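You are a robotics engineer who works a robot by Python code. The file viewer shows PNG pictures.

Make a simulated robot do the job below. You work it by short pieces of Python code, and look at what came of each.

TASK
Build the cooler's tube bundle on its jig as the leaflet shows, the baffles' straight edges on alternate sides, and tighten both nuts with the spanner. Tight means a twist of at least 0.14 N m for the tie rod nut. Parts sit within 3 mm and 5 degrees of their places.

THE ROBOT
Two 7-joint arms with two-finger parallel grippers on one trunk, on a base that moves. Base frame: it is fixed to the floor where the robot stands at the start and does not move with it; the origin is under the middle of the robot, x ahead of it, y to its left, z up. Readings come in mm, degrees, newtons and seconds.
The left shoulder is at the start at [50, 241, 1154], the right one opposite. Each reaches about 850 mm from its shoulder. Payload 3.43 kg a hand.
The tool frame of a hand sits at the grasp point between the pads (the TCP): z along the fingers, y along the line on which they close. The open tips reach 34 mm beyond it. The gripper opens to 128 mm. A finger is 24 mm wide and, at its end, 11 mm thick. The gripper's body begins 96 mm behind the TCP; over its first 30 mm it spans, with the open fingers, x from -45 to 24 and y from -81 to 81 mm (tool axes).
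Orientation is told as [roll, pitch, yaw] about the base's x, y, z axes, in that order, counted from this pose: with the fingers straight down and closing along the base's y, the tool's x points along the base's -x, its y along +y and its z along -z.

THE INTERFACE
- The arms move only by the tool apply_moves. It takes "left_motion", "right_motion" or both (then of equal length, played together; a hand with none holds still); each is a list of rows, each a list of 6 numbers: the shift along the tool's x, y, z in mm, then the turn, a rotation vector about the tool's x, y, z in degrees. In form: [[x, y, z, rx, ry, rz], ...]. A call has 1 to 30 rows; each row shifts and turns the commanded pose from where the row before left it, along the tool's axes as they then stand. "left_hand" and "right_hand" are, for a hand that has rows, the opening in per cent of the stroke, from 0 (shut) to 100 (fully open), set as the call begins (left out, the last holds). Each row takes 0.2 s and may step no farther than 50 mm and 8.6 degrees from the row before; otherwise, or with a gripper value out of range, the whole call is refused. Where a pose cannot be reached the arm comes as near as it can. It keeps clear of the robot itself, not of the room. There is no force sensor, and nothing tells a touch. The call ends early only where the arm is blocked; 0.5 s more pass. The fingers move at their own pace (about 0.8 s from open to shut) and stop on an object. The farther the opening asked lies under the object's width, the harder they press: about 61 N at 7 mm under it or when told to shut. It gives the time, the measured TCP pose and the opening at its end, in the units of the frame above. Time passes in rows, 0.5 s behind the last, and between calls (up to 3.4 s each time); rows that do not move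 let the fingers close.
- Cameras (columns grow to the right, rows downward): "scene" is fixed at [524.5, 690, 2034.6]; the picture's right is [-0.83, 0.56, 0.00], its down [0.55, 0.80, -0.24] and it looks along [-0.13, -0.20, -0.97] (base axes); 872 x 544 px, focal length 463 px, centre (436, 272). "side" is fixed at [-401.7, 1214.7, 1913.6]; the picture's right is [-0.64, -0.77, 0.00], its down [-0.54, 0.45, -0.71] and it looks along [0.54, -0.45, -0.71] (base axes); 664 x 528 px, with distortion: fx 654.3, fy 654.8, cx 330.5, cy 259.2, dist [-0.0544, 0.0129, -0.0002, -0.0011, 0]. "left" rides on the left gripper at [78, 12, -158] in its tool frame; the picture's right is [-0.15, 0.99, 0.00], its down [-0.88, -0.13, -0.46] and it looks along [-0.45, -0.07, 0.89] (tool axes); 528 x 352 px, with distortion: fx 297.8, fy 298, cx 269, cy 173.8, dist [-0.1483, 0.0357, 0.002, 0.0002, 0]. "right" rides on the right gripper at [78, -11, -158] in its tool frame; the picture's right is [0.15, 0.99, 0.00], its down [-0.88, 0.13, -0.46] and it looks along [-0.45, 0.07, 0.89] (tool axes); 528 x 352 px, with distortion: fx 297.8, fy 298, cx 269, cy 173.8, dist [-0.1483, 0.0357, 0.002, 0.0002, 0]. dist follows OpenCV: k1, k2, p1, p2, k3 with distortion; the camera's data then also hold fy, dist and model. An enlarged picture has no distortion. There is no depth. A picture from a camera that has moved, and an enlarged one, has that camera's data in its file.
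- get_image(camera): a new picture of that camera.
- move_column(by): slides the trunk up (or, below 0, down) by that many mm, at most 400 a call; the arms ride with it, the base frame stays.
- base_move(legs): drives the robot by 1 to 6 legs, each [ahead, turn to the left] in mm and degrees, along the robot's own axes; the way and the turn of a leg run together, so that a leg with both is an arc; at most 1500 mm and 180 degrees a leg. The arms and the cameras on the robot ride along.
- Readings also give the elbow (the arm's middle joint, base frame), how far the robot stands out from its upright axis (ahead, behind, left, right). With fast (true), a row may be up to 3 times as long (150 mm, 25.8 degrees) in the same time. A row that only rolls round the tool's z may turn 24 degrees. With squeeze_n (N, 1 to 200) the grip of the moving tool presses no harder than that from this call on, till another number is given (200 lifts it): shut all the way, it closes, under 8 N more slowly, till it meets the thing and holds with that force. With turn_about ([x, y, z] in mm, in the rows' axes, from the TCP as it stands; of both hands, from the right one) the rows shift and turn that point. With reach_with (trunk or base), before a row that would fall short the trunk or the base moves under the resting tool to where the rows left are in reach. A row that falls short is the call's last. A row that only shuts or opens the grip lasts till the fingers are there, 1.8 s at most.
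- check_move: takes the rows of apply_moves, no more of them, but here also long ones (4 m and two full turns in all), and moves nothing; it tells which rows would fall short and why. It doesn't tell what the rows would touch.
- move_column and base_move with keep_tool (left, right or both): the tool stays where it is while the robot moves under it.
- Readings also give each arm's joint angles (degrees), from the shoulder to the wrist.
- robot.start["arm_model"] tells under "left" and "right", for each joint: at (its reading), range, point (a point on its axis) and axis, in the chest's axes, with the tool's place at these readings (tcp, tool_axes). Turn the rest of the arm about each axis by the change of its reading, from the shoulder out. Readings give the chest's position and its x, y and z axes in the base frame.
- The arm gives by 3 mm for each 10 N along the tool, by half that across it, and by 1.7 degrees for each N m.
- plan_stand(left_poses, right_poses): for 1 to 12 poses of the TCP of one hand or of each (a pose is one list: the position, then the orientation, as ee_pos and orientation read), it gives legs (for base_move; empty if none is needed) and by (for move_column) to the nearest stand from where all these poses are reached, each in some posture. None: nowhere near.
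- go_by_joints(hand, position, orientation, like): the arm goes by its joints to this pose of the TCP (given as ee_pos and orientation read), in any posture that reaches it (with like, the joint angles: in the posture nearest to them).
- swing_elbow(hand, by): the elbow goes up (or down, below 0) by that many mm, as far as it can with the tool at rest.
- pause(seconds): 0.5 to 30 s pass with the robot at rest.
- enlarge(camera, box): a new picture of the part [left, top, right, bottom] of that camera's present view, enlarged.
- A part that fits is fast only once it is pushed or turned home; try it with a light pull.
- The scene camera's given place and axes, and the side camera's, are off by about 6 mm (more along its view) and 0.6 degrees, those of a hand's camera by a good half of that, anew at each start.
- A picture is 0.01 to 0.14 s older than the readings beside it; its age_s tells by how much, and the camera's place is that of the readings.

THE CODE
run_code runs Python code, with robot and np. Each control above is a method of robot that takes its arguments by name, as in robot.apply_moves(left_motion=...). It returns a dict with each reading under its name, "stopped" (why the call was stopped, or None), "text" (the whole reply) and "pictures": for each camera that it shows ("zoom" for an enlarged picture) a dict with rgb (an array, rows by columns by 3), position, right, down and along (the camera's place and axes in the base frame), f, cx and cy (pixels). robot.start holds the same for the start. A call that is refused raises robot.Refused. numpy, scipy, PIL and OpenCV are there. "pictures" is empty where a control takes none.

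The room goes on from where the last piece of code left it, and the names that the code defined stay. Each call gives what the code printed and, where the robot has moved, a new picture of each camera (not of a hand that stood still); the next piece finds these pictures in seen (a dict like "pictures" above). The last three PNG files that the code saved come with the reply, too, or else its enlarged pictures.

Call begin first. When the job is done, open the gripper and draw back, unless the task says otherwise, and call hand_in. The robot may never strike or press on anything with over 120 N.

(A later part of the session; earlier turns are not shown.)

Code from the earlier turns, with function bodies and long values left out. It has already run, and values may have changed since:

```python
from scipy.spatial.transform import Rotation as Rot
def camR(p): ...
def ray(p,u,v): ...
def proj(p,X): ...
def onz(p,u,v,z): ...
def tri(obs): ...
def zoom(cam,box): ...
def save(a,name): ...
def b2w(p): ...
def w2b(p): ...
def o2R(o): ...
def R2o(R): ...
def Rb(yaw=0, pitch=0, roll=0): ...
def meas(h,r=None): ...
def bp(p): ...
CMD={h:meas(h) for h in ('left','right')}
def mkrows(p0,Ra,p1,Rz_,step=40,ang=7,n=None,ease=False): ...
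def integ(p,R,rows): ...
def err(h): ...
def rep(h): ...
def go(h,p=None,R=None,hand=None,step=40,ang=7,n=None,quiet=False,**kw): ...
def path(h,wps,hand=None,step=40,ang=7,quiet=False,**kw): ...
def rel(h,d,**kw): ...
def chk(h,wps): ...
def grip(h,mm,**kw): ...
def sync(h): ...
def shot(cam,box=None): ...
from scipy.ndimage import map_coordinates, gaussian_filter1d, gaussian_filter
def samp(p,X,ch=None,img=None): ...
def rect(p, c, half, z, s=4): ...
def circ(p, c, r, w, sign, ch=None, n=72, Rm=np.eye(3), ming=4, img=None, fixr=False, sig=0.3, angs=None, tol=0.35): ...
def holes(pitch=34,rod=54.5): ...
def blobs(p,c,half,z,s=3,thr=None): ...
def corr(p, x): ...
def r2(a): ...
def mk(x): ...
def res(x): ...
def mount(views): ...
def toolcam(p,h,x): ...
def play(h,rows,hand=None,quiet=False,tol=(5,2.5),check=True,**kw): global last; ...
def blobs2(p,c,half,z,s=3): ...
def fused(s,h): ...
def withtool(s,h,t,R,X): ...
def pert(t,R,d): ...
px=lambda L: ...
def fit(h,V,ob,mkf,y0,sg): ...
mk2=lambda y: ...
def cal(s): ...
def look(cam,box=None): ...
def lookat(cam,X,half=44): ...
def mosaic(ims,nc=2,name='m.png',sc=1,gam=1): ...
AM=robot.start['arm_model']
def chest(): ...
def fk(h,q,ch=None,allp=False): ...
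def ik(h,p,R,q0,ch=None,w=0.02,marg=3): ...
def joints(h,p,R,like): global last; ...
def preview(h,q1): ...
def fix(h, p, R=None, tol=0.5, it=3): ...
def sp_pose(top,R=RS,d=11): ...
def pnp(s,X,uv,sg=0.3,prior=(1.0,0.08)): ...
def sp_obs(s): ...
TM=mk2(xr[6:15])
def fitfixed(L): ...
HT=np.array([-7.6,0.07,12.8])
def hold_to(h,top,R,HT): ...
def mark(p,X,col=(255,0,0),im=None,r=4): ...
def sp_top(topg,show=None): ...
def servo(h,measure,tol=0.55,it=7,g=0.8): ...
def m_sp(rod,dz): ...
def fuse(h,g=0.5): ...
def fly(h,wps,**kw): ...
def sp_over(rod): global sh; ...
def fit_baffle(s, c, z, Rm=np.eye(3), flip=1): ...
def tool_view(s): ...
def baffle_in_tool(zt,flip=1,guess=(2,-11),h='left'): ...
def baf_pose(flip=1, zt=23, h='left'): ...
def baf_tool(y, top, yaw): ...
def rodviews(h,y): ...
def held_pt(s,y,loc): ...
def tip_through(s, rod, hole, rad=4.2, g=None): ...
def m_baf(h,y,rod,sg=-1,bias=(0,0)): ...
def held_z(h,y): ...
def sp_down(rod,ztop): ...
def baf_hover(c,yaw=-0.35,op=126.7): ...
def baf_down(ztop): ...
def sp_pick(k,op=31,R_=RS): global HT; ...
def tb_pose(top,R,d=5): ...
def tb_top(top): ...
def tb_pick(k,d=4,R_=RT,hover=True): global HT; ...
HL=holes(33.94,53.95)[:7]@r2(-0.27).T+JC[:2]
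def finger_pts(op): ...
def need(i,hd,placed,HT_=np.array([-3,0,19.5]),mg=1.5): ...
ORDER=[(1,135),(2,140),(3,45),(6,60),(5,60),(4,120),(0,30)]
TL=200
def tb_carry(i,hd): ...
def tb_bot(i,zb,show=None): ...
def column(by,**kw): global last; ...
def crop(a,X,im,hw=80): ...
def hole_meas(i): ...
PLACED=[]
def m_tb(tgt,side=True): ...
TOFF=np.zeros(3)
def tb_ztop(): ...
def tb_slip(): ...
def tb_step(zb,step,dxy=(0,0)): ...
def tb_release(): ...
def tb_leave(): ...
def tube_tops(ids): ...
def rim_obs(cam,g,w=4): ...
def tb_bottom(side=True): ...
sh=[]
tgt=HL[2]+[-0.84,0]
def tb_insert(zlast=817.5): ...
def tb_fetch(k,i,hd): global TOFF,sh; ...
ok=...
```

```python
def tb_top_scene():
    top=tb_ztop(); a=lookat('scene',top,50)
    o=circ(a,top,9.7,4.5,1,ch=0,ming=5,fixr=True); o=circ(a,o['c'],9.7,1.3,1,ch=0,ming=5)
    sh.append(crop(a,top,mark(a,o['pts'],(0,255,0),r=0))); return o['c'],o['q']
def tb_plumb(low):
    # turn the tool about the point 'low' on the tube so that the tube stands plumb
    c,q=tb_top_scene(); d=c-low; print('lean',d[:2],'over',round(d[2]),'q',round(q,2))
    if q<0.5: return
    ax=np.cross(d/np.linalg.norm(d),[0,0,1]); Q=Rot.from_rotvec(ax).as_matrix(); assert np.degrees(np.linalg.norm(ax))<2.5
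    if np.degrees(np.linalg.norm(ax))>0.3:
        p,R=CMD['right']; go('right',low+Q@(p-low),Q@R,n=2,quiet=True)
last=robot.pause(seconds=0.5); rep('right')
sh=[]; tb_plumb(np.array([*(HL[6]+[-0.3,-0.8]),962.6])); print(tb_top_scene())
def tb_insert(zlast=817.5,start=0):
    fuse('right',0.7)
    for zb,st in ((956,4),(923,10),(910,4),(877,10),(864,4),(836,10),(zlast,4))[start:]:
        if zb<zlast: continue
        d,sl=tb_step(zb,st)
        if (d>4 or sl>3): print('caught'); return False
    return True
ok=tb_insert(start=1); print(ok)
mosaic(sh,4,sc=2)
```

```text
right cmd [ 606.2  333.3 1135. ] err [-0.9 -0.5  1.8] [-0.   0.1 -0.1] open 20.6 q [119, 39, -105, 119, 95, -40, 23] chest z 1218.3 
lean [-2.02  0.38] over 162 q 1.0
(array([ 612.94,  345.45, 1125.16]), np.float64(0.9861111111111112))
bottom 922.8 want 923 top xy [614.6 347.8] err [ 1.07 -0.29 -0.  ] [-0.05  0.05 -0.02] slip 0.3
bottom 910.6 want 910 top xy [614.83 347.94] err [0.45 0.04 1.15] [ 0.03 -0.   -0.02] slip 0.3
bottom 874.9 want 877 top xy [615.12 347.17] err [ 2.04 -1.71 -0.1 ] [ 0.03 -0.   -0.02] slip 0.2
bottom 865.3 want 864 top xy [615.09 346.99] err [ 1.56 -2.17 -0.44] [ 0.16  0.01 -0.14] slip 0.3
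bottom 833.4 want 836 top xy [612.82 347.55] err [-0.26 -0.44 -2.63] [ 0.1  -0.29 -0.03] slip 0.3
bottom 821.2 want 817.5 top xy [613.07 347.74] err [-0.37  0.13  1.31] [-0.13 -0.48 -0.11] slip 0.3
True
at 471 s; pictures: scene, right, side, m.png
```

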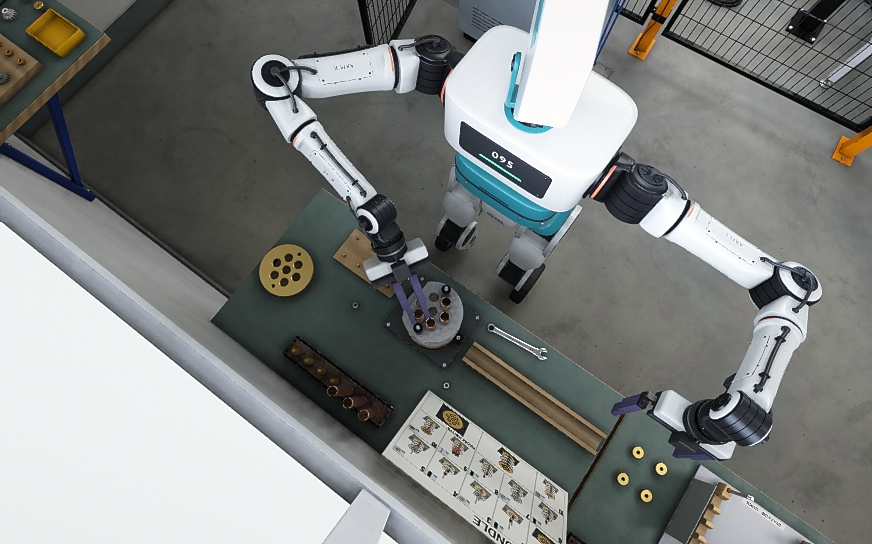

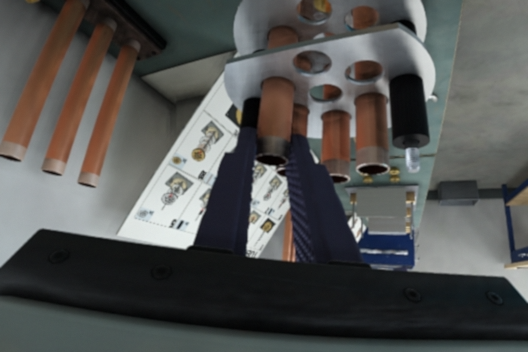

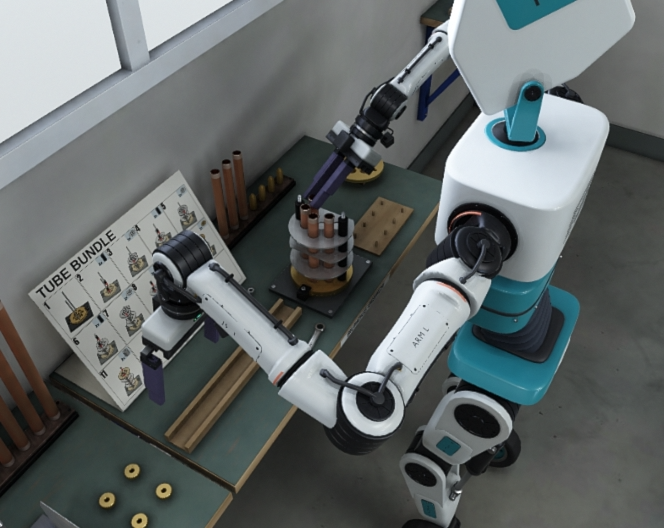

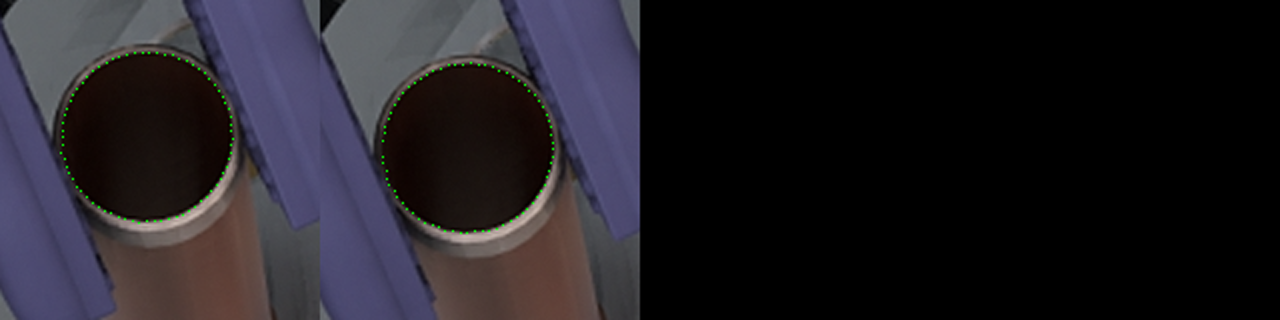

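```python
def tb_fetch(k,i,hd,d=4):
    global TOFF,sh
    tgt=hole_meas(i); print('hole off',tgt-HL[i])
    tb_pick(k,d)
    rel('right',[0,0,25],step=10,quiet=True); rel('right',[0,0,40],step=15,quiet=True)
    tb_carry(i,hd)
    TOFF=np.zeros(3); sh=[]
    c,top,q=tb_bottom(False); print(); assert q>0.35
    TOFF=c-(top-[0,0,TL]); assert np.linalg.norm(TOFF)<6
    tb_plumb(c)
    c,top,q=tb_bottom(False); print(); assert q>0.35
    TOFF=c-(top-[0,0,TL])
    tgt=tgt+[-0.3,-0.2]
    rel('right',np.r_[tgt-c[:2],972-c[2]],step=15,quiet=True)
    return servo('right',m_tb(tgt,False),tol=0.65)
tb_release(); tb_leave(); PLACED.append(6)
a,b,_=tube_tops(PLACED)
ok=tb_fetch('t5',*ORDER[4]); print(ok)
mosaic(sh,4,sc=2)
if ok: ok=tb_insert(); print(ok)
```

```text
1 off [-1.01 -0.53] z 1017.8 q 1.0 1.0 0.4
2 off [-1.15 -0.15] z 1017.9 q 1.0 1.0 0.4
3 off [-0.77 -0.13] z 1018.0 q 1.0 1.0 0.4
6 off [-0.73 -0.24] z 1017.8 q 1.0 1.0 0.4
hole off [-0.28 -0.67]
to go [ 11.82   0.83 -34.08] 9.91
before [-2.27  0.11 21.07] 1.0
right cmd [ 840.6  293.9 1031.1] err [-0.8  0.4  0.8] [ 0.1  0.1 -0.1] open 20.8 q [104, 8, -115, 73, 64, -55, 80] chest z 1217.7 
HT [-2.23  0.28 20.85] 1.0
right cmd [ 576.2  314.7 1253.2] err [-0.3 -2.4  2.2] [ 0.1 -0.2  0.1] open 20.8 q [123, 43, -88, 115, 110, -58, 17] chest z 1220.0 
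   scene [ 584.05  324.75 1043.03] q0.96
lean [-2.84 -0.98] over 200 q 0.96
   scene [ 583.49  325.94 1039.98] q0.96
   scene [582.54 328.22 972.07] q1.00  servo 0 [ 0.96 -0.08]
   scene [582.45 328.11 971.91] q1.00  servo 1 [1.06 0.03]
   scene [583.27 328.56 971.17] q1.00  servo 2 [ 0.23 -0.43]
True
bottom 956.7 want 956 top xy [585.9  332.35] err [-0.67  0.13 -0.19] [ 0.01  0.05 -0.07] slip 0.2
bottom 923.8 want 923 top xy [584.75 331.47] err [-1.8  -0.63  0.53] [0.01 0.05 0.03] slip 0.2
bottom 911.1 want 910 top xy [584.85 331.14] err [-1.8  -0.63  1.88] [0.01 0.05 0.03] slip 0.2
bottom 875.6 want 877 top xy [585.42 331.9 ] err [-1.98  0.61  0.44] [ 0.06 -0.07  0.06] slip 0.2
bottom 864.2 want 864 top xy [585.45 331.62] err [-1.4  -0.14  0.92] [ 0.01  0.05 -0.07] slip 0.2
bottom 836.7 want 836 top xy [585.61 331.66] err [-1.14 -0.87  0.75] [ 0.05  0.11 -0.1 ] slip 0.2
bottom 818.9 want 817.5 top xy [585.77 331.17] err [-0.29 -1.18  3.08] [ 0.25  0.07 -0.03] slip 0.2
True
at 502 s; pictures: scene, right, side, m.png
```

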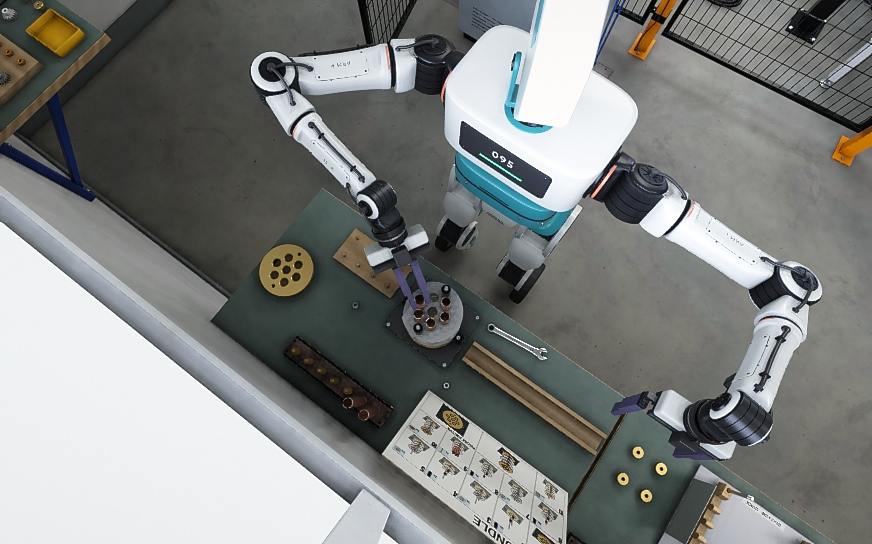

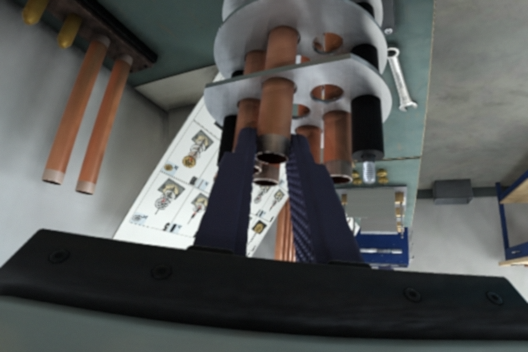

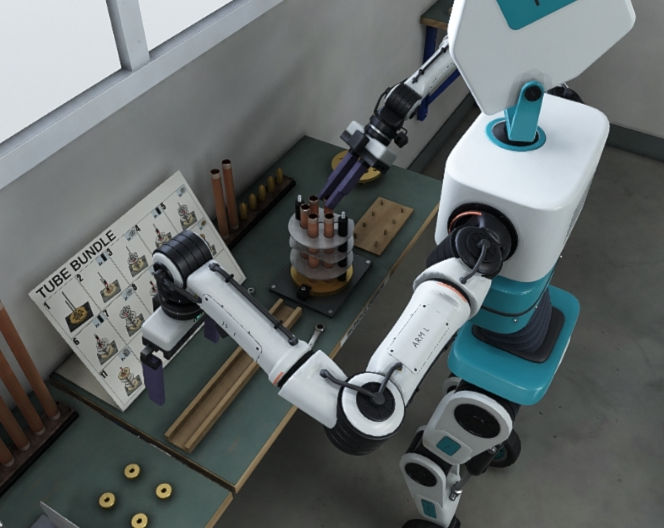

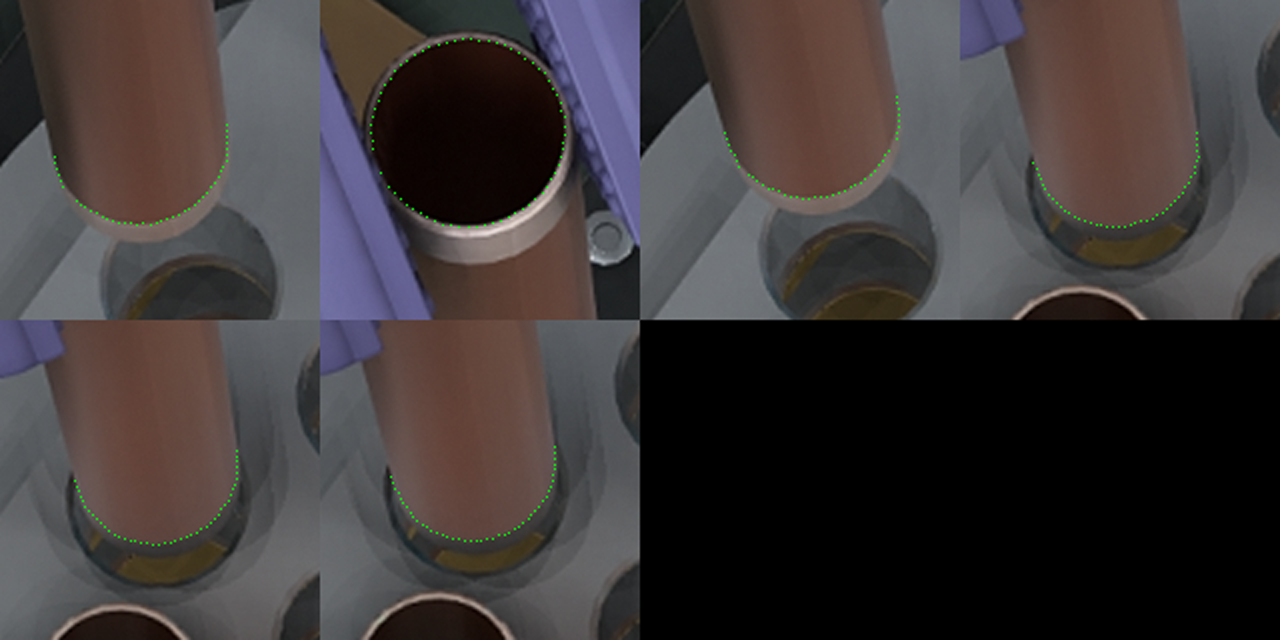

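```python
tb_release(); tb_leave(); PLACED.append(5)
a,b,_=tube_tops(PLACED)
ok=tb_fetch('t6',*ORDER[5]); print(ok)
mosaic(sh,4,sc=2)
if ok: ok=tb_insert(824.5); print(ok)
```

```text
1 off [-1.  -0.4] z 1017.8 q 1.0 1.0 0.4
2 off [-1.14 -0.14] z 1017.9 q 1.0 1.0 0.4
3 off [-0.63 -0.12] z 1018.0 q 1.0 1.0 0.4
6 off [-0.62 -0.67] z 1017.9 q 1.0 1.0 0.4
5 off [-1.07 -0.31] z 1018.0 q 1.0 0.99 0.4
hole off [0. 0.]
to go [ 11.93   0.28 -35.65] 9.94
before [-2.14  0.6  20.12] 1.0
right cmd [ 840.7  335.5 1030.1] err [-0.9  0.1  1.9] [-0.   0.   0.3] open 20.9 q [98, 3, -107, 67, 59, -60, 77] chest z 1218.4 
HT [-2.82  0.21 20.51] 1.0
right cmd [ 563.2  331.9 1252.5] err [-1.9  1.6 -2.2] [-0.1 -0.4  0.1] open 20.9 q [102, 24, -70, 79, 135, -92, -53] chest z 1217.9 
   scene [ 555.08  345.04 1037.38] q1.00
lean [-2.5   0.64] over 200 q 0.78
   scene [ 556.16  343.51 1038.32] q0.98
   scene [553.21 344.99 973.13] q1.00  servo 0 [1.27 0.92]
   scene [554.36 345.56 973.  ] q1.00  servo 1 [0.12 0.36]
True
bottom 956.7 want 956 top xy [553.76 349.64] err [-0.85 -0.16  0.59] [-0.04 -0.09  0.05] slip 0.5
bottom 921.4 want 923 top xy [553.05 347.52] err [-1.47 -2.16 -0.46] [-0.04 -0.09  0.05] slip 0.5
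bottom 911.5 want 910 top xy [553.15 348.84] err [-0.71 -0.95  0.14] [-0.08 -0.02  0.02] slip 0.5
bottom 877.1 want 877 top xy [554.03 347.72] err [-0.09 -1.29  0.07] [0.23 0.24 0.09] slip 0.5
bottom 862.6 want 864 top xy [553.1  347.74] err [-1.02 -0.63 -0.23] [0.22 0.06 0.05] slip 0.5
bottom 836.8 want 836 top xy [554.18 348.19] err [-0.72 -1.27  0.18] [0.18 0.13 0.12] slip 0.5
bottom 823.6 want 824.5 top xy [551.97 347.95] err [-2.1  -1.83 -0.72] [ 0.2  -0.11  0.  ] slip 0.5
True
at 534 s; pictures: scene, right, side, m.png
```

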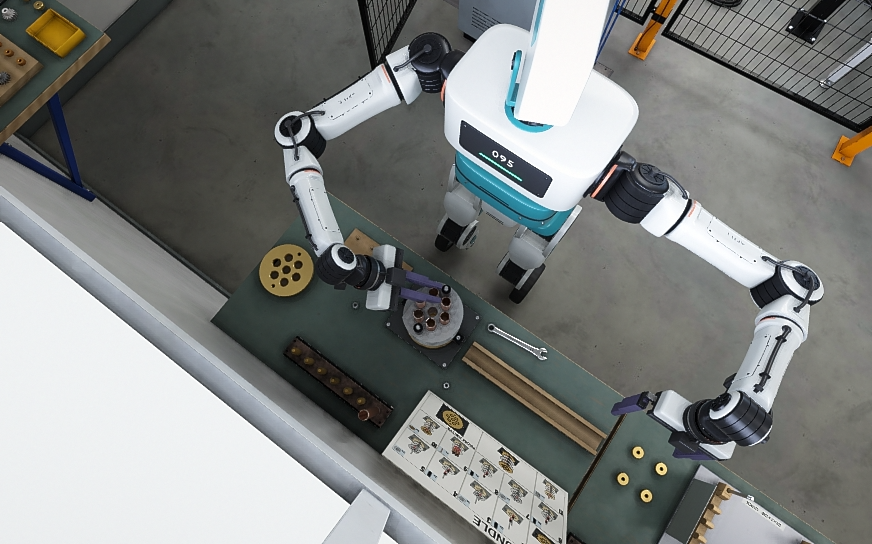

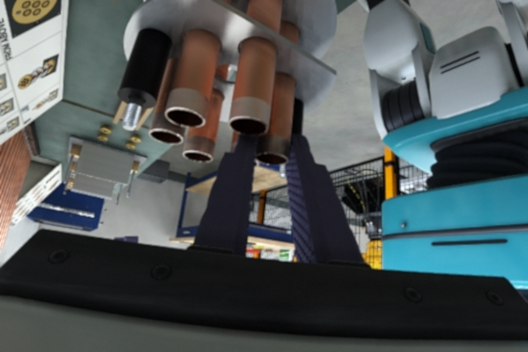

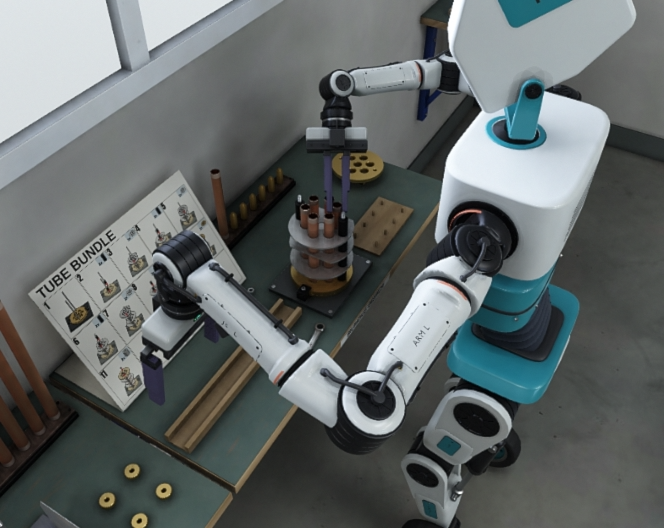

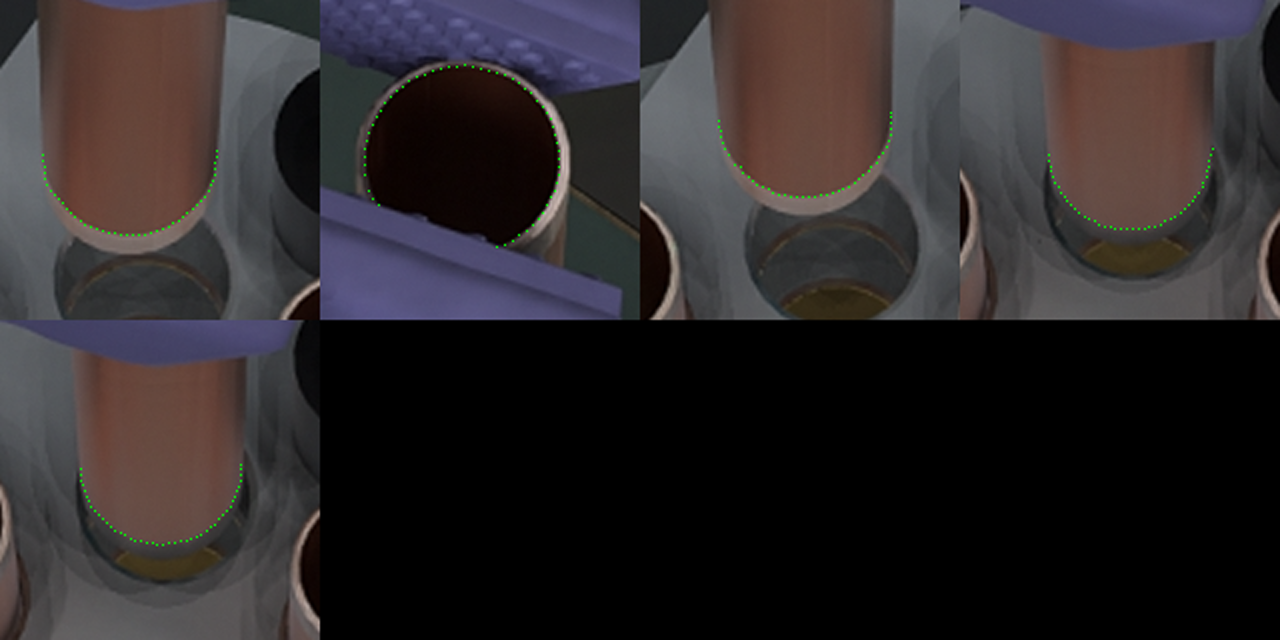

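```python
tb_release(); tb_leave(); PLACED.append(4)
a,b,_=tube_tops(PLACED)
hole_meas=lambda i: HL[i]+[-0.6,-0.4]
ok=tb_fetch('t7',*ORDER[6],d=0); print(ok)
nd=need(0,30,[1,2,3,4,5,6],HT); print('stop short by',nd)
mosaic(sh,4,sc=2)
if ok: ok=tb_insert(818+nd); print(ok)
```

```text
1 off [-1.   -0.53] z 1017.8 q 1.0 1.0 0.4
2 off [-1.14 -0.14] z 1017.9 q 1.0 1.0 0.4
3 off [-0.63 -0.05] z 1018.0 q 1.0 1.0 0.4
6 off [-0.82 -0.83] z 1017.9 q 1.0 1.0 0.4
5 off [-1.23 -0.5 ] z 1018.0 q 1.0 0.97 0.4
4 off [-1.01 -0.59] z 1018.0 q 1.0 1.0 0.4
hole off [-0.6 -0.4]
to go [ 12.47   4.12 -37.93] 9.96
before [-0.84 -3.42 21.01] 1.0
before [-0.95 -0.25 22.14]
right cmd [ 840.6  376.7 1033.4] err [ 0.2  1.4 -2. ] [-0.1 -0.   0.2] open 20.5 q [90, -4, -95, 57, 50, -67, 71] chest z 1222.1 
HT [-1.37  0.15 18.51] 1.0
right cmd [ 572.2  355.8 1252.1] err [-1.5  1.6 -3.5] [-0.  -0.2  0.1] open 20.5 q [113, 22, -72, 118, 79, -86, 68] chest z 1221.7 
   scene [ 581.91  363.27 1036.55] q1.00
lean [-1.12 -0.37] over 200 q 1.0
   scene [ 582.48  363.19 1037.74] q1.00
   scene [584.07 362.84 971.64] q1.00  servo 0 [-0.72 -0.49]
   scene [583.18 362.2  970.81] q1.00  servo 1 [0.17 0.15]
True
stop short by 17.66162182369044
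bottom 958.5 want 956 top xy [584.98 362.49] err [ 0.04 -1.53  2.02] [ 0.37 -0.3   0.12] slip 0.2
bottom 921.6 want 923 top xy [583.81 363.73] err [-0.98  0.33  0.39] [ 0.2  -0.29  0.08] slip 0.2
bottom 910.2 want 910 top xy [584.42 364.35] err [-0.35  1.48  0.42] [ 0.21 -0.17  0.05] slip 0.2
bottom 876.9 want 877 top xy [585.42 364.51] err [-0.15  0.56 -0.  ] [ 0.16 -0.08  0.05] slip 0.2
bottom 863.5 want 864 top xy [584.26 364.66] err [-1.11  0.27  0.19] [-0.12 -0.01 -0.06] slip 0.2
bottom 836.5 want 836 top xy [584.63 365.33] err [-0.06  1.7   0.94] [-0.12 -0.01 -0.06] slip 0.2
bottom 836.6 want 835.6616218236904 top xy [584.78 365.26] err [0.13 1.63 1.86] [-0.    0.06  0.18] slip 0.2
True
at 564 s; pictures: scene, right, side, m.png
```

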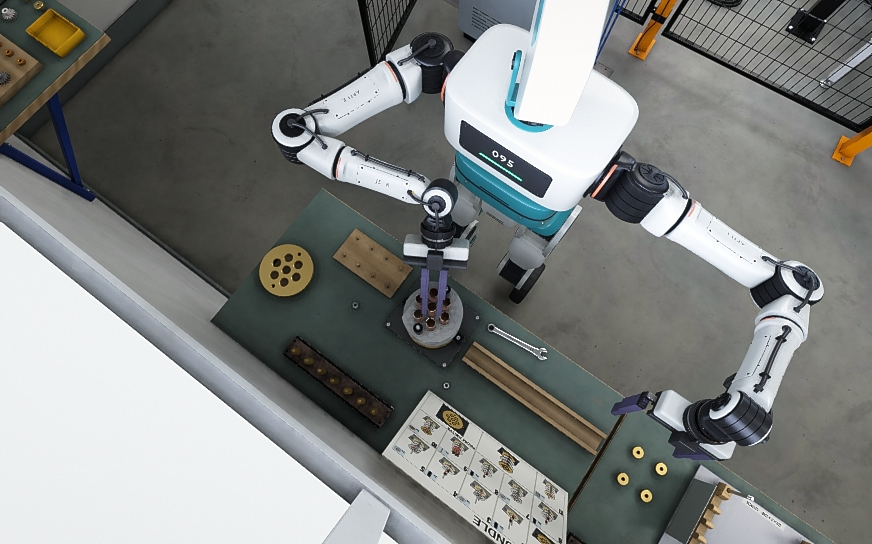

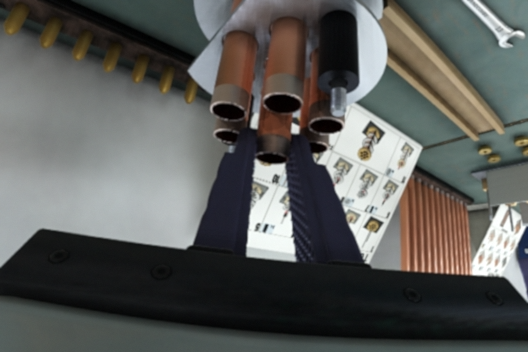

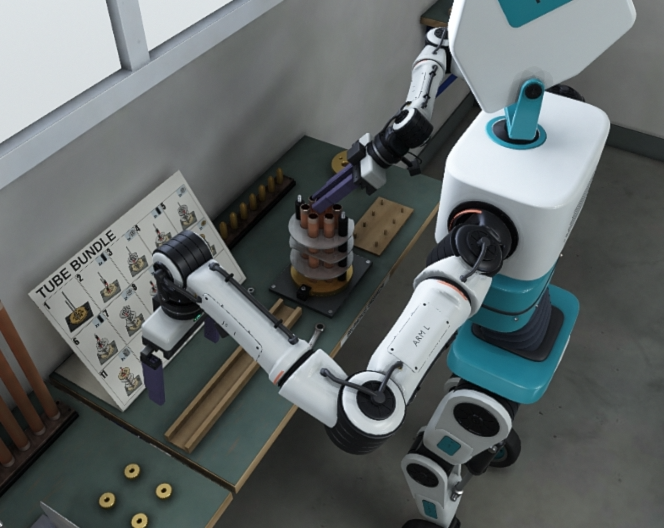

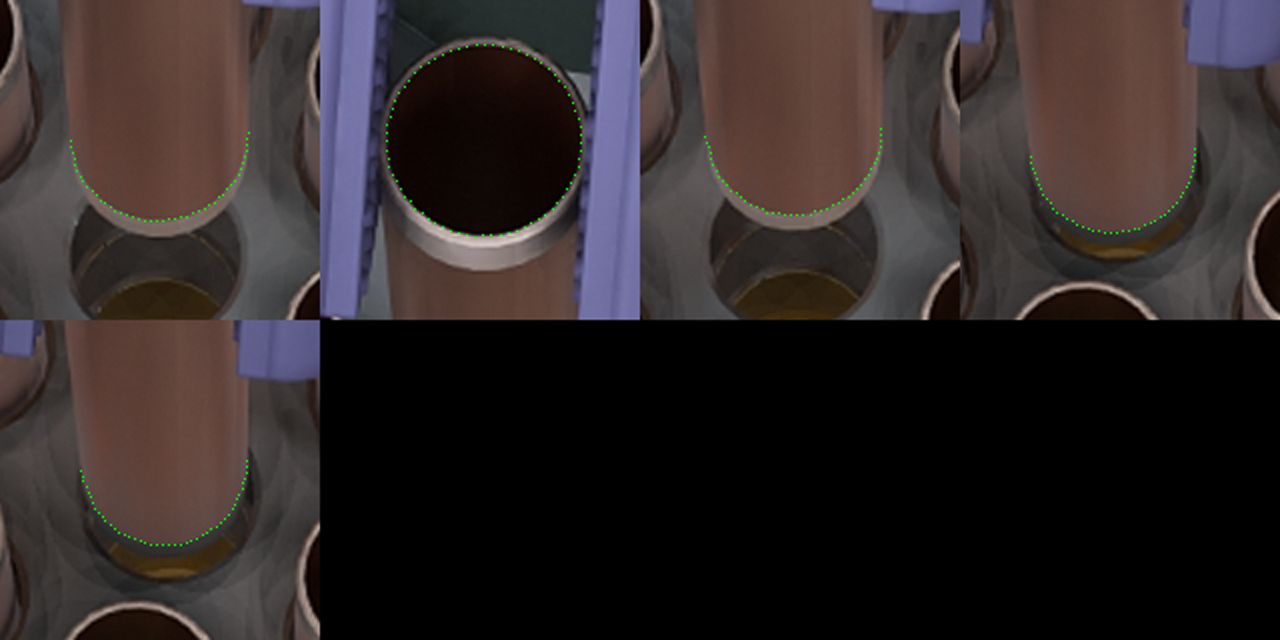

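```python
tb_release(); tb_leave(); PLACED.append(0)
a,b,TT=tube_tops(PLACED)
column(-65)
fly('right',[([640,60,1000],Rb(-10,30)),([600,-37,900],Rb(0,40))],hand=100)
s=look('right'); s2=lookat('right',[701,-37,820],110)
mosaic([a,b,s2],2,gam=0.7)
```

```text
1 off [-1.01 -0.53] z 1017.8 q 1.0 1.0 0.4
2 off [-1.15 -0.16] z 1017.9 q 1.0 1.0 0.4
3 off [-0.63 -0.32] z 1018.0 q 1.0 1.0 0.4
6 off [-0.86 -0.97] z 1017.9 q 1.0 1.0 0.4
5 off [-1.24 -0.73] z 1018.0 q 1.0 1.0 0.4
4 off [-1.01 -0.59] z 1018.0 q 1.0 1.0 0.4
0 off [-0.73 -0.21] z 1018.0 q 1.0 1.0 0.4
left cmd [ 539.9  860.7 1029.9] err [0. 0. 0.] [0.  0.  0.3] open 128.2 q [118, 93, -98, 101, 91, -100, 9] chest z 1158.8 
right cmd [ 762.8  200.8 1045. ] err [0. 0. 0.] [ 0.1 -0.1 -0.3] open 26.2 q [97, 34, -89, 103, 54, -77, 72] chest z 1158.8 
[-329.0, 72.0]
right cmd [600. -37. 900.] err [-2.2 -0.5 -1.5] [ 0.1 -0.  -0. ] open 127.6 q [79, 90, -97, 132, 44, -50, 58] chest z 1157.7
at 575 s; pictures: scene, right, left, side, m.png
```

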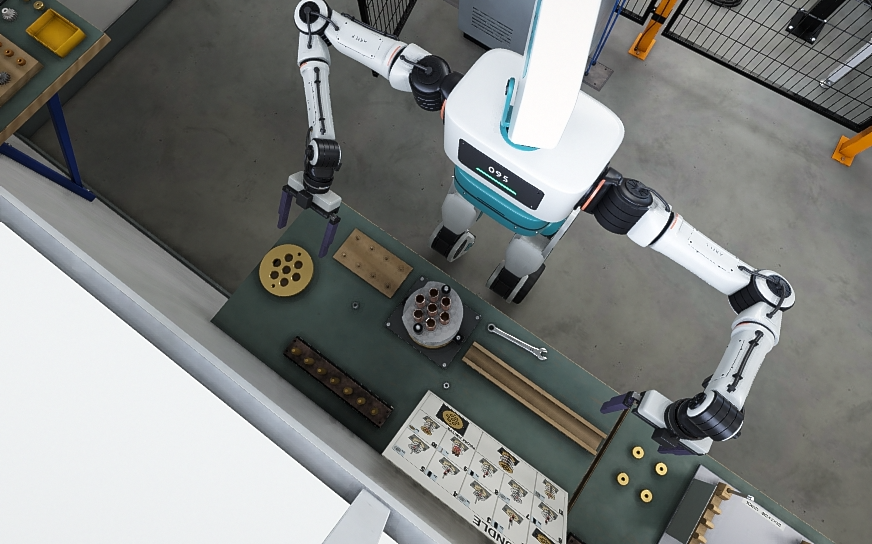

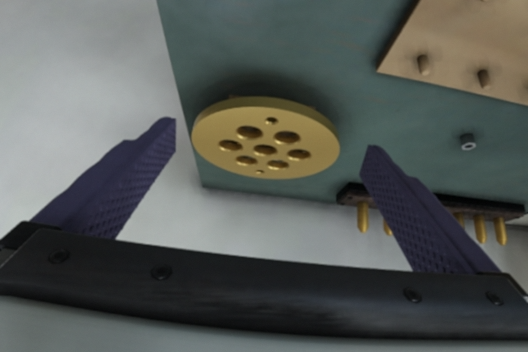

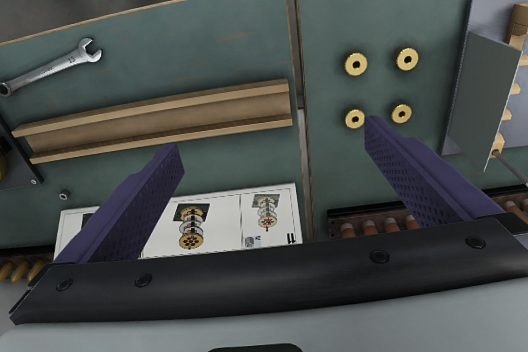

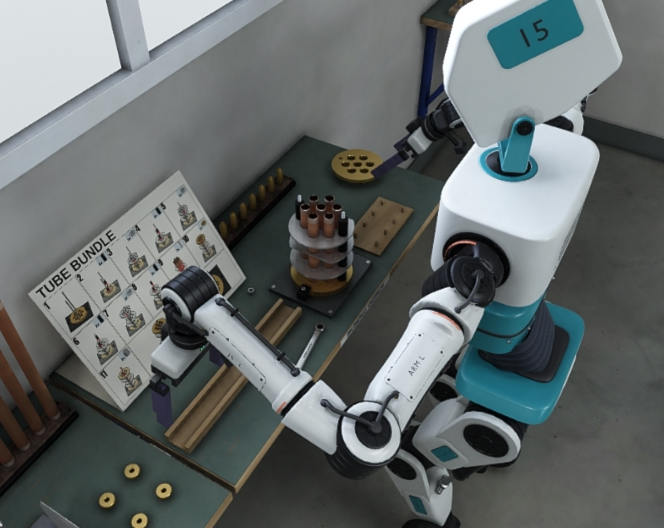

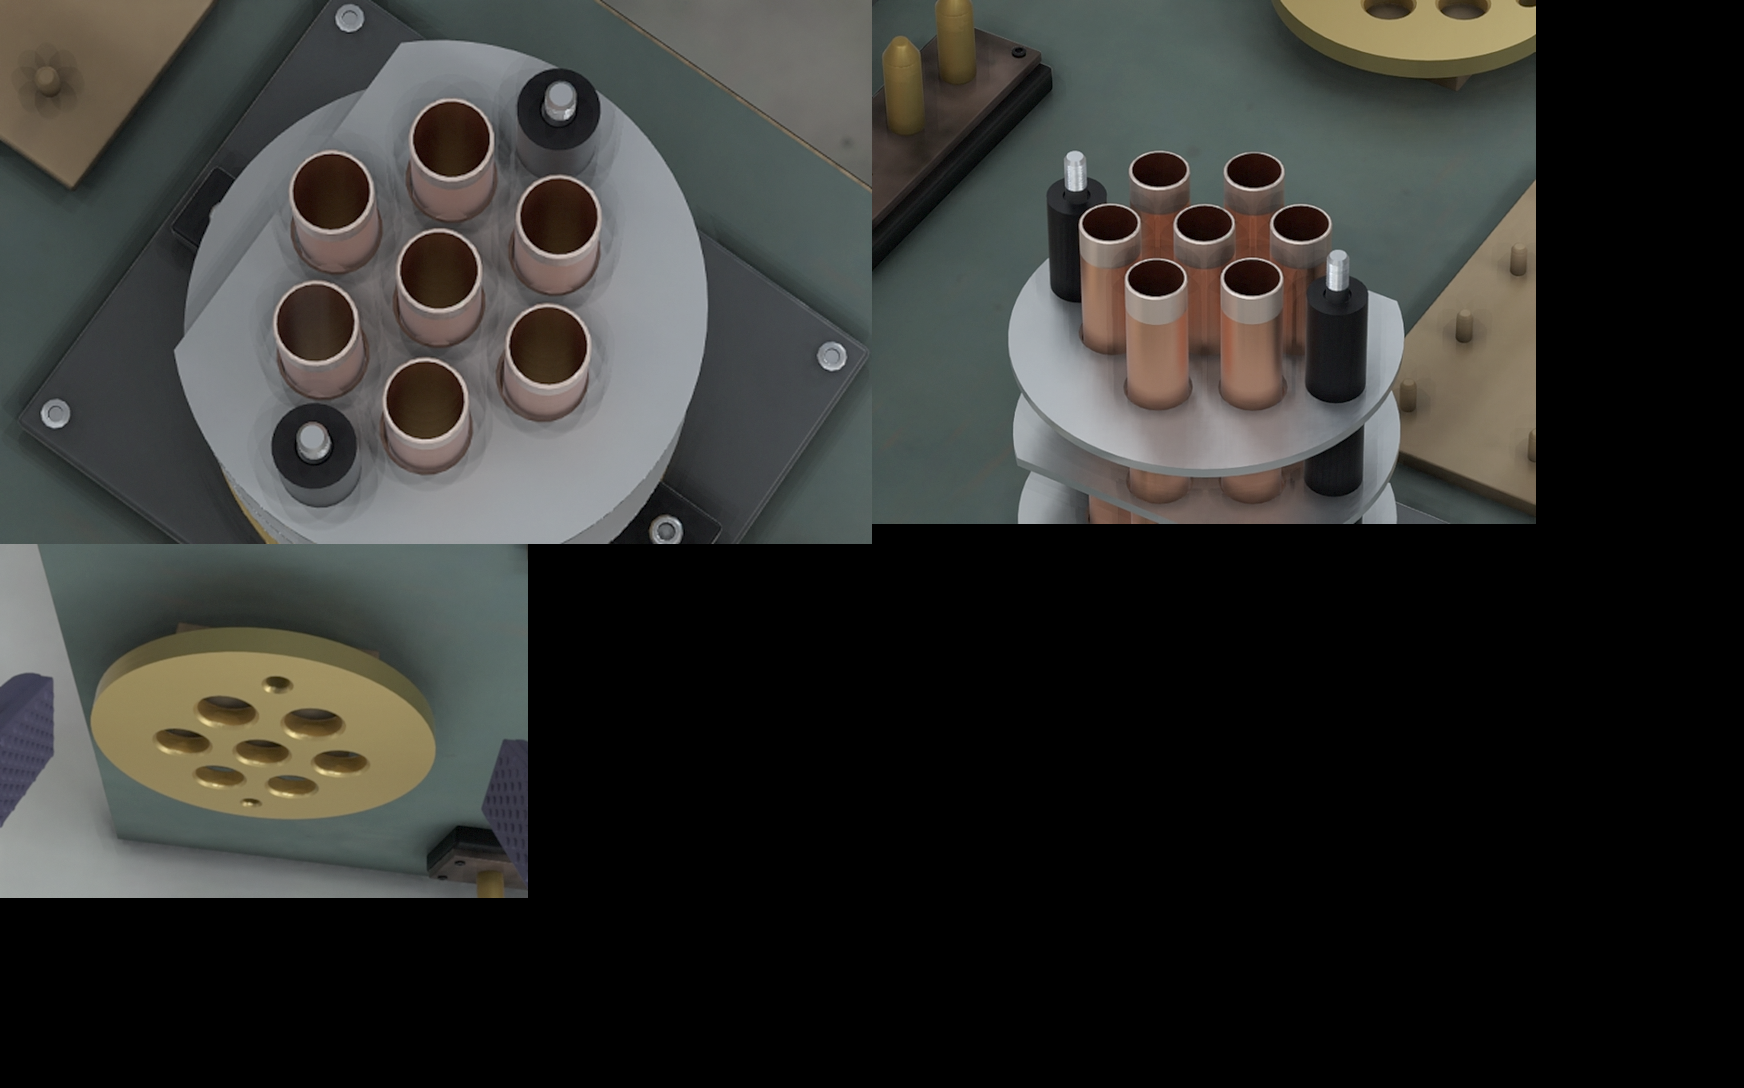

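```python
s2=lookat('right',[701,-37,820],110)
print('stand corners',onz(s2,179,624-544,801),onz(s2,377,653-544,801))
s=look('right')
print('edge',onz(s,176,118,801),onz(s,160,15,801),onz(s,202,187,801))
a=lookat('scene',[701,-37,831],50)
o=circ(a,[701.7,-37,831],72.3,4,-1,ch=0,angs=np.arange(-200,20,3)); print(o['c'],o['r'],o['q'])
for Hh in TM[:9]:
    o=circ(a,Hh,12.8 if np.linalg.norm(Hh[:2]-TM[0][:2])<40 else 5.7,1.5,0,ch=0,ming=2); print(Hh,o['c'][:2]-Hh[:2],round(o['r'],2),round(o['q'],2))
def Rh(hd,up=1,tilt=0):
    z=np.array([np.cos(np.radians(hd)),np.sin(np.radians(hd)),0]); y=np.array([0,0,1.])*up; x=np.cross(y,z)
    R=np.stack([x,y,z],1); return Rot.from_rotvec(np.radians(tilt)*np.cross(z,[0,0,1])).as_matrix()@R   # tilt>0: tips up
C0=chest()
for dv in (0,-250):
  for cz in (1150,1050):
    ch=(np.array([C0[0][0],C0[0][1]+dv,cz]),C0[1])
    for hd in (60,90):
      for up in (1,-1):
        R=Rh(hd,up); out=[]
        for q0 in ([60,90,-90,80,90,-70,0],[60,90,-90,80,-90,70,0]):
            q,e=ik('right',np.array([701.7,-37,826])-R[:,2]*81,R,q0,ch); q2,e2=ik('right',np.array([584,363,1035])-R[:,2]*81,R,q,ch)
            out.append((round(e),round(e2),q.round().astype(int).tolist(),q2.round().astype(int).tolist()))
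        print(dv,cz,hd,up,out)
mosaic([a],1)
```

```text
stand corners [664.23 -76.23 801.  ] [664.63   2.45 801.  ]
edge [ 714.73 -133.72  801.  ] [ 583.58 -123.64  801.  ] [ 925.58 -125.96  801.  ]
[702.2  -38.06 831.  ] 72.11428179300542 1.0
[701.66 -36.87 831.2 ] [ 0.09 -0.28] 11.98 0.69
[731.02 -19.97 831.2 ] [ 0.15 -0.49] 12.05 0.72
[701.71  -2.99 831.2 ] [ 0.09 -0.31] 12.03 0.71
[672.35 -19.89 831.2 ] [-0.06 -0.19] 12.01 0.69
[672.3  -53.77 831.2 ] [-0.18 -0.32] 11.97 0.76
[701.62 -70.75 831.2 ] [ 0.15 -0.36] 12.02 0.67
[730.98 -53.84 831.2 ] [ 0.02 -0.56] 12.04 0.74
[647.98 -36.8  831.2 ] [-0.16 -0.1 ] 4.87 0.78
[755.34 -36.94 831.2 ] [ 0.33 -0.58] 4.99 0.75
0 1150 60 1 [(5, 0, [43, 42, -35, 8, 149, -103, -31], [-5, 4, -2, 139, 69, -66, 50]), (5, 0, [49, 43, -120, 8, -133, -103, -36], [111, 54, -144, 139, -71, -40, -123])]
0 1150 60 -1 [(5, 0, [49, 43, -119, 8, 47, 103, -36], [29, 62, -53, 139, 13, -8, -44]), (5, 0, [43, 42, -36, 8, -30, 102, -31], [35, 64, -60, 139, -10, -8, -20])]
0 1150 90 1 [(98, 0, [54, 41, -47, 8, 139, -110, -30], [44, 51, -51, 105, 147, -48, 9]), (98, 0, [56, 42, -69, 8, -20, 109, 148], [67, 57, -82, 106, -7, 43, 169])]
0 1150 90 -1 [(98, 31, [54, 41, -44, 7, 137, -110, 150], [48, 54, -63, 105, 161, -45, 169]), (98, 0, [55, 42, -60, 8, -29, 109, -31], [52, 54, -63, 105, -23, 45, 1])]
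0 1050 60 1 [(0, 13, [28, 60, -31, 49, 161, -85, -16], [19, 21, -8, 141, 69, -61, 80]), (0, 13, [64, 67, -102, 49, -159, -85, -34], [72, 68, -75, 141, -161, 9, -25])]
0 1050 60 -1 [(0, 13, [64, 67, -102, 49, 21, 85, -34], [71, 68, -74, 141, 20, -10, -26]), (0, 13, [36, 64, -49, 48, -7, 84, -21], [20, 27, -11, 141, -110, 55, 82])]
0 1050 90 1 [(72, 0, [63, 47, -68, 13, 161, -112, -22], [69, 57, -66, 110, 161, -42, 14]), (72, 0, [66, 47, -90, 13, -1, 112, 156], [99, 59, -103, 110, 10, 41, 169])]
0 1050 90 -1 [(72, 77, [63, 47, -68, 13, 161, -112, 158], [50, 53, -55, 109, 161, -41, 169]), (72, 0, [66, 47, -90, 13, -1, 112, -24], [86, 59, -88, 110, -1, 41, -1])]
-250 1150 60 1 [(0, 0, [13, 45, -34, 80, 155, -48, -25], [62, 12, -89, 117, 161, 43, -11]), (0, 0, [49, 56, -93, 80, -151, -48, -60], [97, 2, -119, 117, -26, -58, -146])]
-250 1150 60 -1 [(0, 0, [49, 56, -93, 80, 29, 48, -60], [37, 7, -69, 117, -4, -38, -50]), (0, 0, [13, 45, -34, 80, -25, 48, -25], [39, 8, -71, 117, -6, -38, -46])]
-250 1150 90 1 [(11, 0, [54, 20, -46, 8, 137, -104, -30], [63, 16, -77, 93, 139, -19, 16]), (11, 0, [55, 20, -52, 8, -37, 103, 149], [72, 17, -88, 93, -7, 15, 169])]
-250 1150 90 -1 [(11, 24, [55, 20, -51, 8, 142, -103, 149], [62, 16, -80, 92, 161, -18, 169]), (11, 0, [55, 20, -47, 8, -42, 104, -30], [64, 17, -78, 93, -39, 19, 14])]
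-250 1050 60 1 [(0, 10, [16, 56, -32, 97, 155, -38, -13], [141, -11, -131, 121, 161, 60, 76]), (0, 10, [58, 67, -92, 97, -153, -38, -51], [20, -20, -43, 121, -161, 60, -99])]
-250 1050 60 -1 [(0, 0, [58, 67, -92, 97, 27, 38, -51], [64, 7, -73, 121, 5, -50, -32]), (0, 0, [16, 56, -32, 97, -25, 38, -13], [60, 6, -70, 121, 6, -51, -37])]
-250 1050 90 1 [(0, 0, [52, 37, -53, 44, 151, -90, -13], [83, 18, -85, 97, 157, -13, 18]), (0, 0, [62, 40, -79, 44, -9, 87, 159], [90, 18, -92, 97, 10, 12, 169])]
-250 1050 90 -1 [(0, 61, [57, 39, -66, 44, 161, -89, 163], [65, 15, -75, 96, 161, -14, 169]), (0, 0, [52, 37, -53, 44, -29, 90, -13], [83, 18, -85, 97, -23, 13, 18])]
at 575 s; pictures: m.png
```

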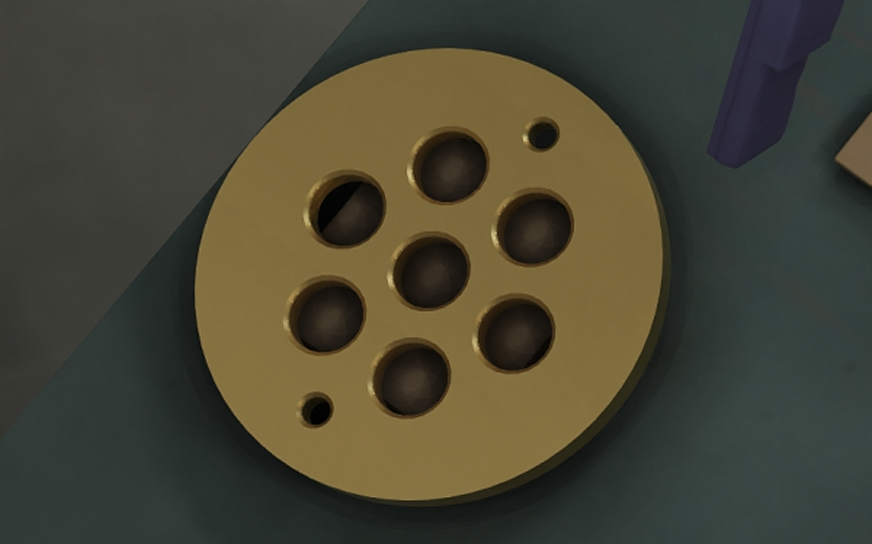

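```python
fly('right',[([560,-37,1100],Rb(0,20))])
fly('left',[([520,720,1130],Rb(0,10))])
def base(legs):
    global last
    last=robot.base_move(legs=legs); print(last['stopped'],last['robot x, y, heading'],chest()[0])
    for h in CMD: sync(h); rep(h)
base([[0,20],[-320,0],[0,-40],[320,0],[0,20.8]])
```

```text
right cmd [ 560.  -37. 1100.] err [-2.  -0.9 -0.9] [ 0.  -0.3  0.1] open 127.6 q [104, 79, -72, 119, 95, -100, 40] chest z 1160.1 
left cmd [ 520.  720. 1130.] err [ 0.1  1.1 -0.2] [ 0.4 -0.1 -0.1] open 128.2 q [123, 80, -86, 114, 105, -113, 38] chest z 1160.1 
None [110.3, 169.7, 19.7] [ 158.15  116.44 1160.1 ]
left cmd [ 519.3  507.  1128.7] err [0. 0. 0.] [0. 0. 0.] open 128.2 q [123, 80, -86, 114, 105, -113, 38] chest z 1160.1 
right cmd [ 563.4 -250.3 1098.7] err [0. 0. 0.] [0. 0. 0.] open 127.6 q [104, 79, -72, 119, 95, -101, 40] chest z 1160.1
at 587 s; pictures: scene, right, left, side
```

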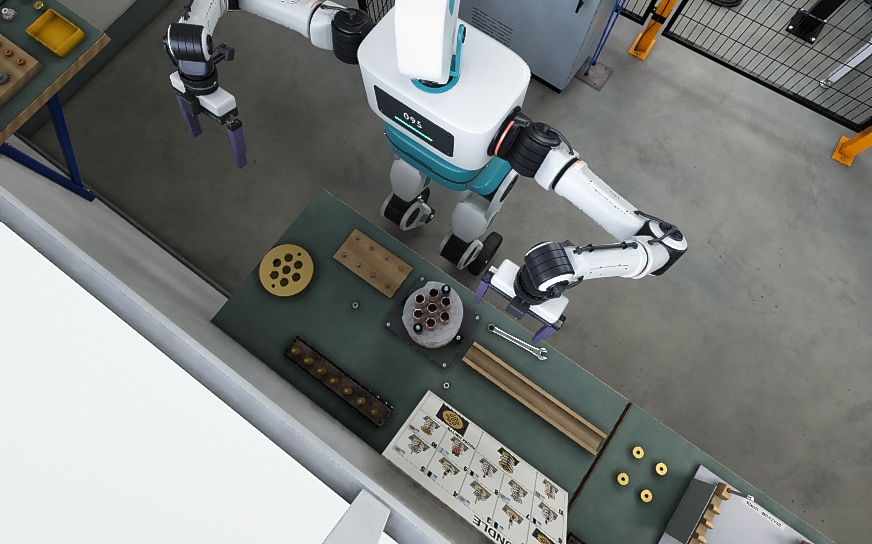

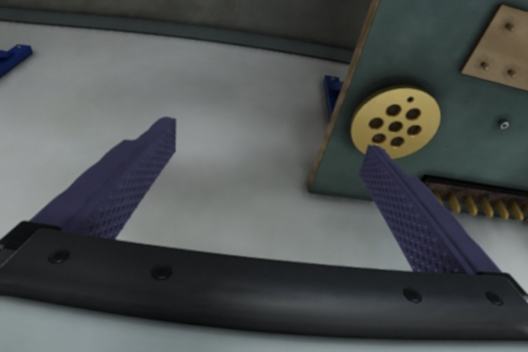

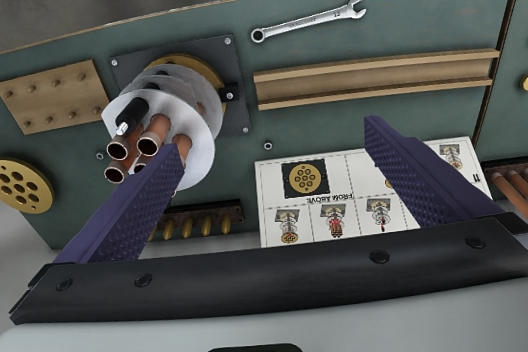

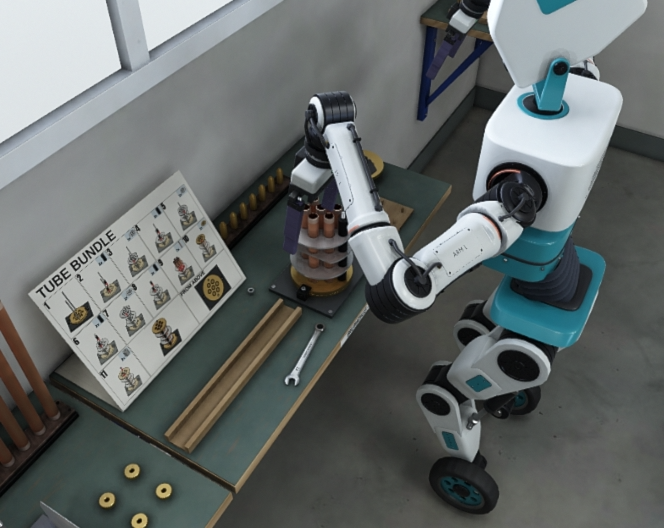

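```python
fly('left',[([400,640,1120],Rb(20,10))])
TC=np.array([701.7,-37.1,831.0])
def simpath(h,wps,q,ch,start=None,n=8,w=0.05):
    p,R=start or CMD[h]
    for p1,R1 in wps:
        rv=Rot.from_matrix(R.T@R1).as_rotvec(); worst=0; mg=999; j6=999
        for f in np.linspace(0,1,n+1)[1:]:
            q,e=ik(h,p+(np.array(p1)-p)*f,R@Rot.from_rotvec(rv*f).as_matrix(),q,ch,w=w); worst=max(worst,e)
            rg=np.array(AM[h]['range']); mg=min(mg,np.min(np.minimum(q-rg[:,0],rg[:,1]-q))); j6=min(j6,abs(q[5]))
        p,R=np.array(p1,float),R1
        print('  ',p.round(),'err',round(worst,1),'margin',round(mg),'min j6',round(j6),q.round().astype(int).tolist(),'elbow',fk(h,q,ch,True)[2][3].round())
    return q
C0=chest(); ch=(np.array([C0[0][0],C0[0][1],1020]),C0[1]); q0=np.array(last['right_joint angles'])
for hd in (80,90):
  for up in (1,-1):
    R=Rh(hd,up); print(hd,up)
    g=TC-[0,0,5]-R[:,2]*81
    simpath('right',[([620,-230,950],Rb(hd,45)),([650,-200,900],Rb(hd,45)@Rot.from_euler('z',-90*up,degrees=True).as_matrix() if abs((Rb(hd,45)@Rot.from_euler('z',-90*up,degrees=True).as_matrix())[2,1]*up-0.707)<0.1 else Rb(hd,45)@Rot.from_euler('z',90*up,degrees=True).as_matrix()),(g-R[:,2]*50,R),(g,R),(g+[0,0,220],R),(np.array([584,363,1045])-R[:,2]*81,R)],q0,ch,start=(CMD['right'][0]-[0,0,140],CMD['right'][1]))
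```

```text
left hand would fall short: row 3, 4, 5, 6 (row 3: joint 1, 6 at its end (1 is at the shoulder); short by 39.0 mm and 4.0 degrees; another posture of the arm reaches the last pose; with reach_with the robot looks for a place from which the rows are in reach)
Traceback (most recent call last):
  File "code79", line 2, in <module>
    fly('left',[([400,640,1120],Rb(20,10))])
    ~~~^^^^^^^^^^^^^^^^^^^^^^^^^^^^^^^^^^^^^
  File "code35", line 6, in fly
    kw.setdefault('tol',(8,2.5)); path(h,wps,**kw); fuse(h)
                                  ~~~~^^^^^^^^^^^^
  File "code9", line 45, in path
    return play(h,rows,hand,quiet,**kw)
  File "code17", line 8, in play
    if 'every row is in reach' not in t: print(t); raise RuntimeError('reach')
                                                   ^^^^^^^^^^^^^^^^^^^^^^^^^^^
RuntimeError: reach
at 587 s; pictures: scene, side
```

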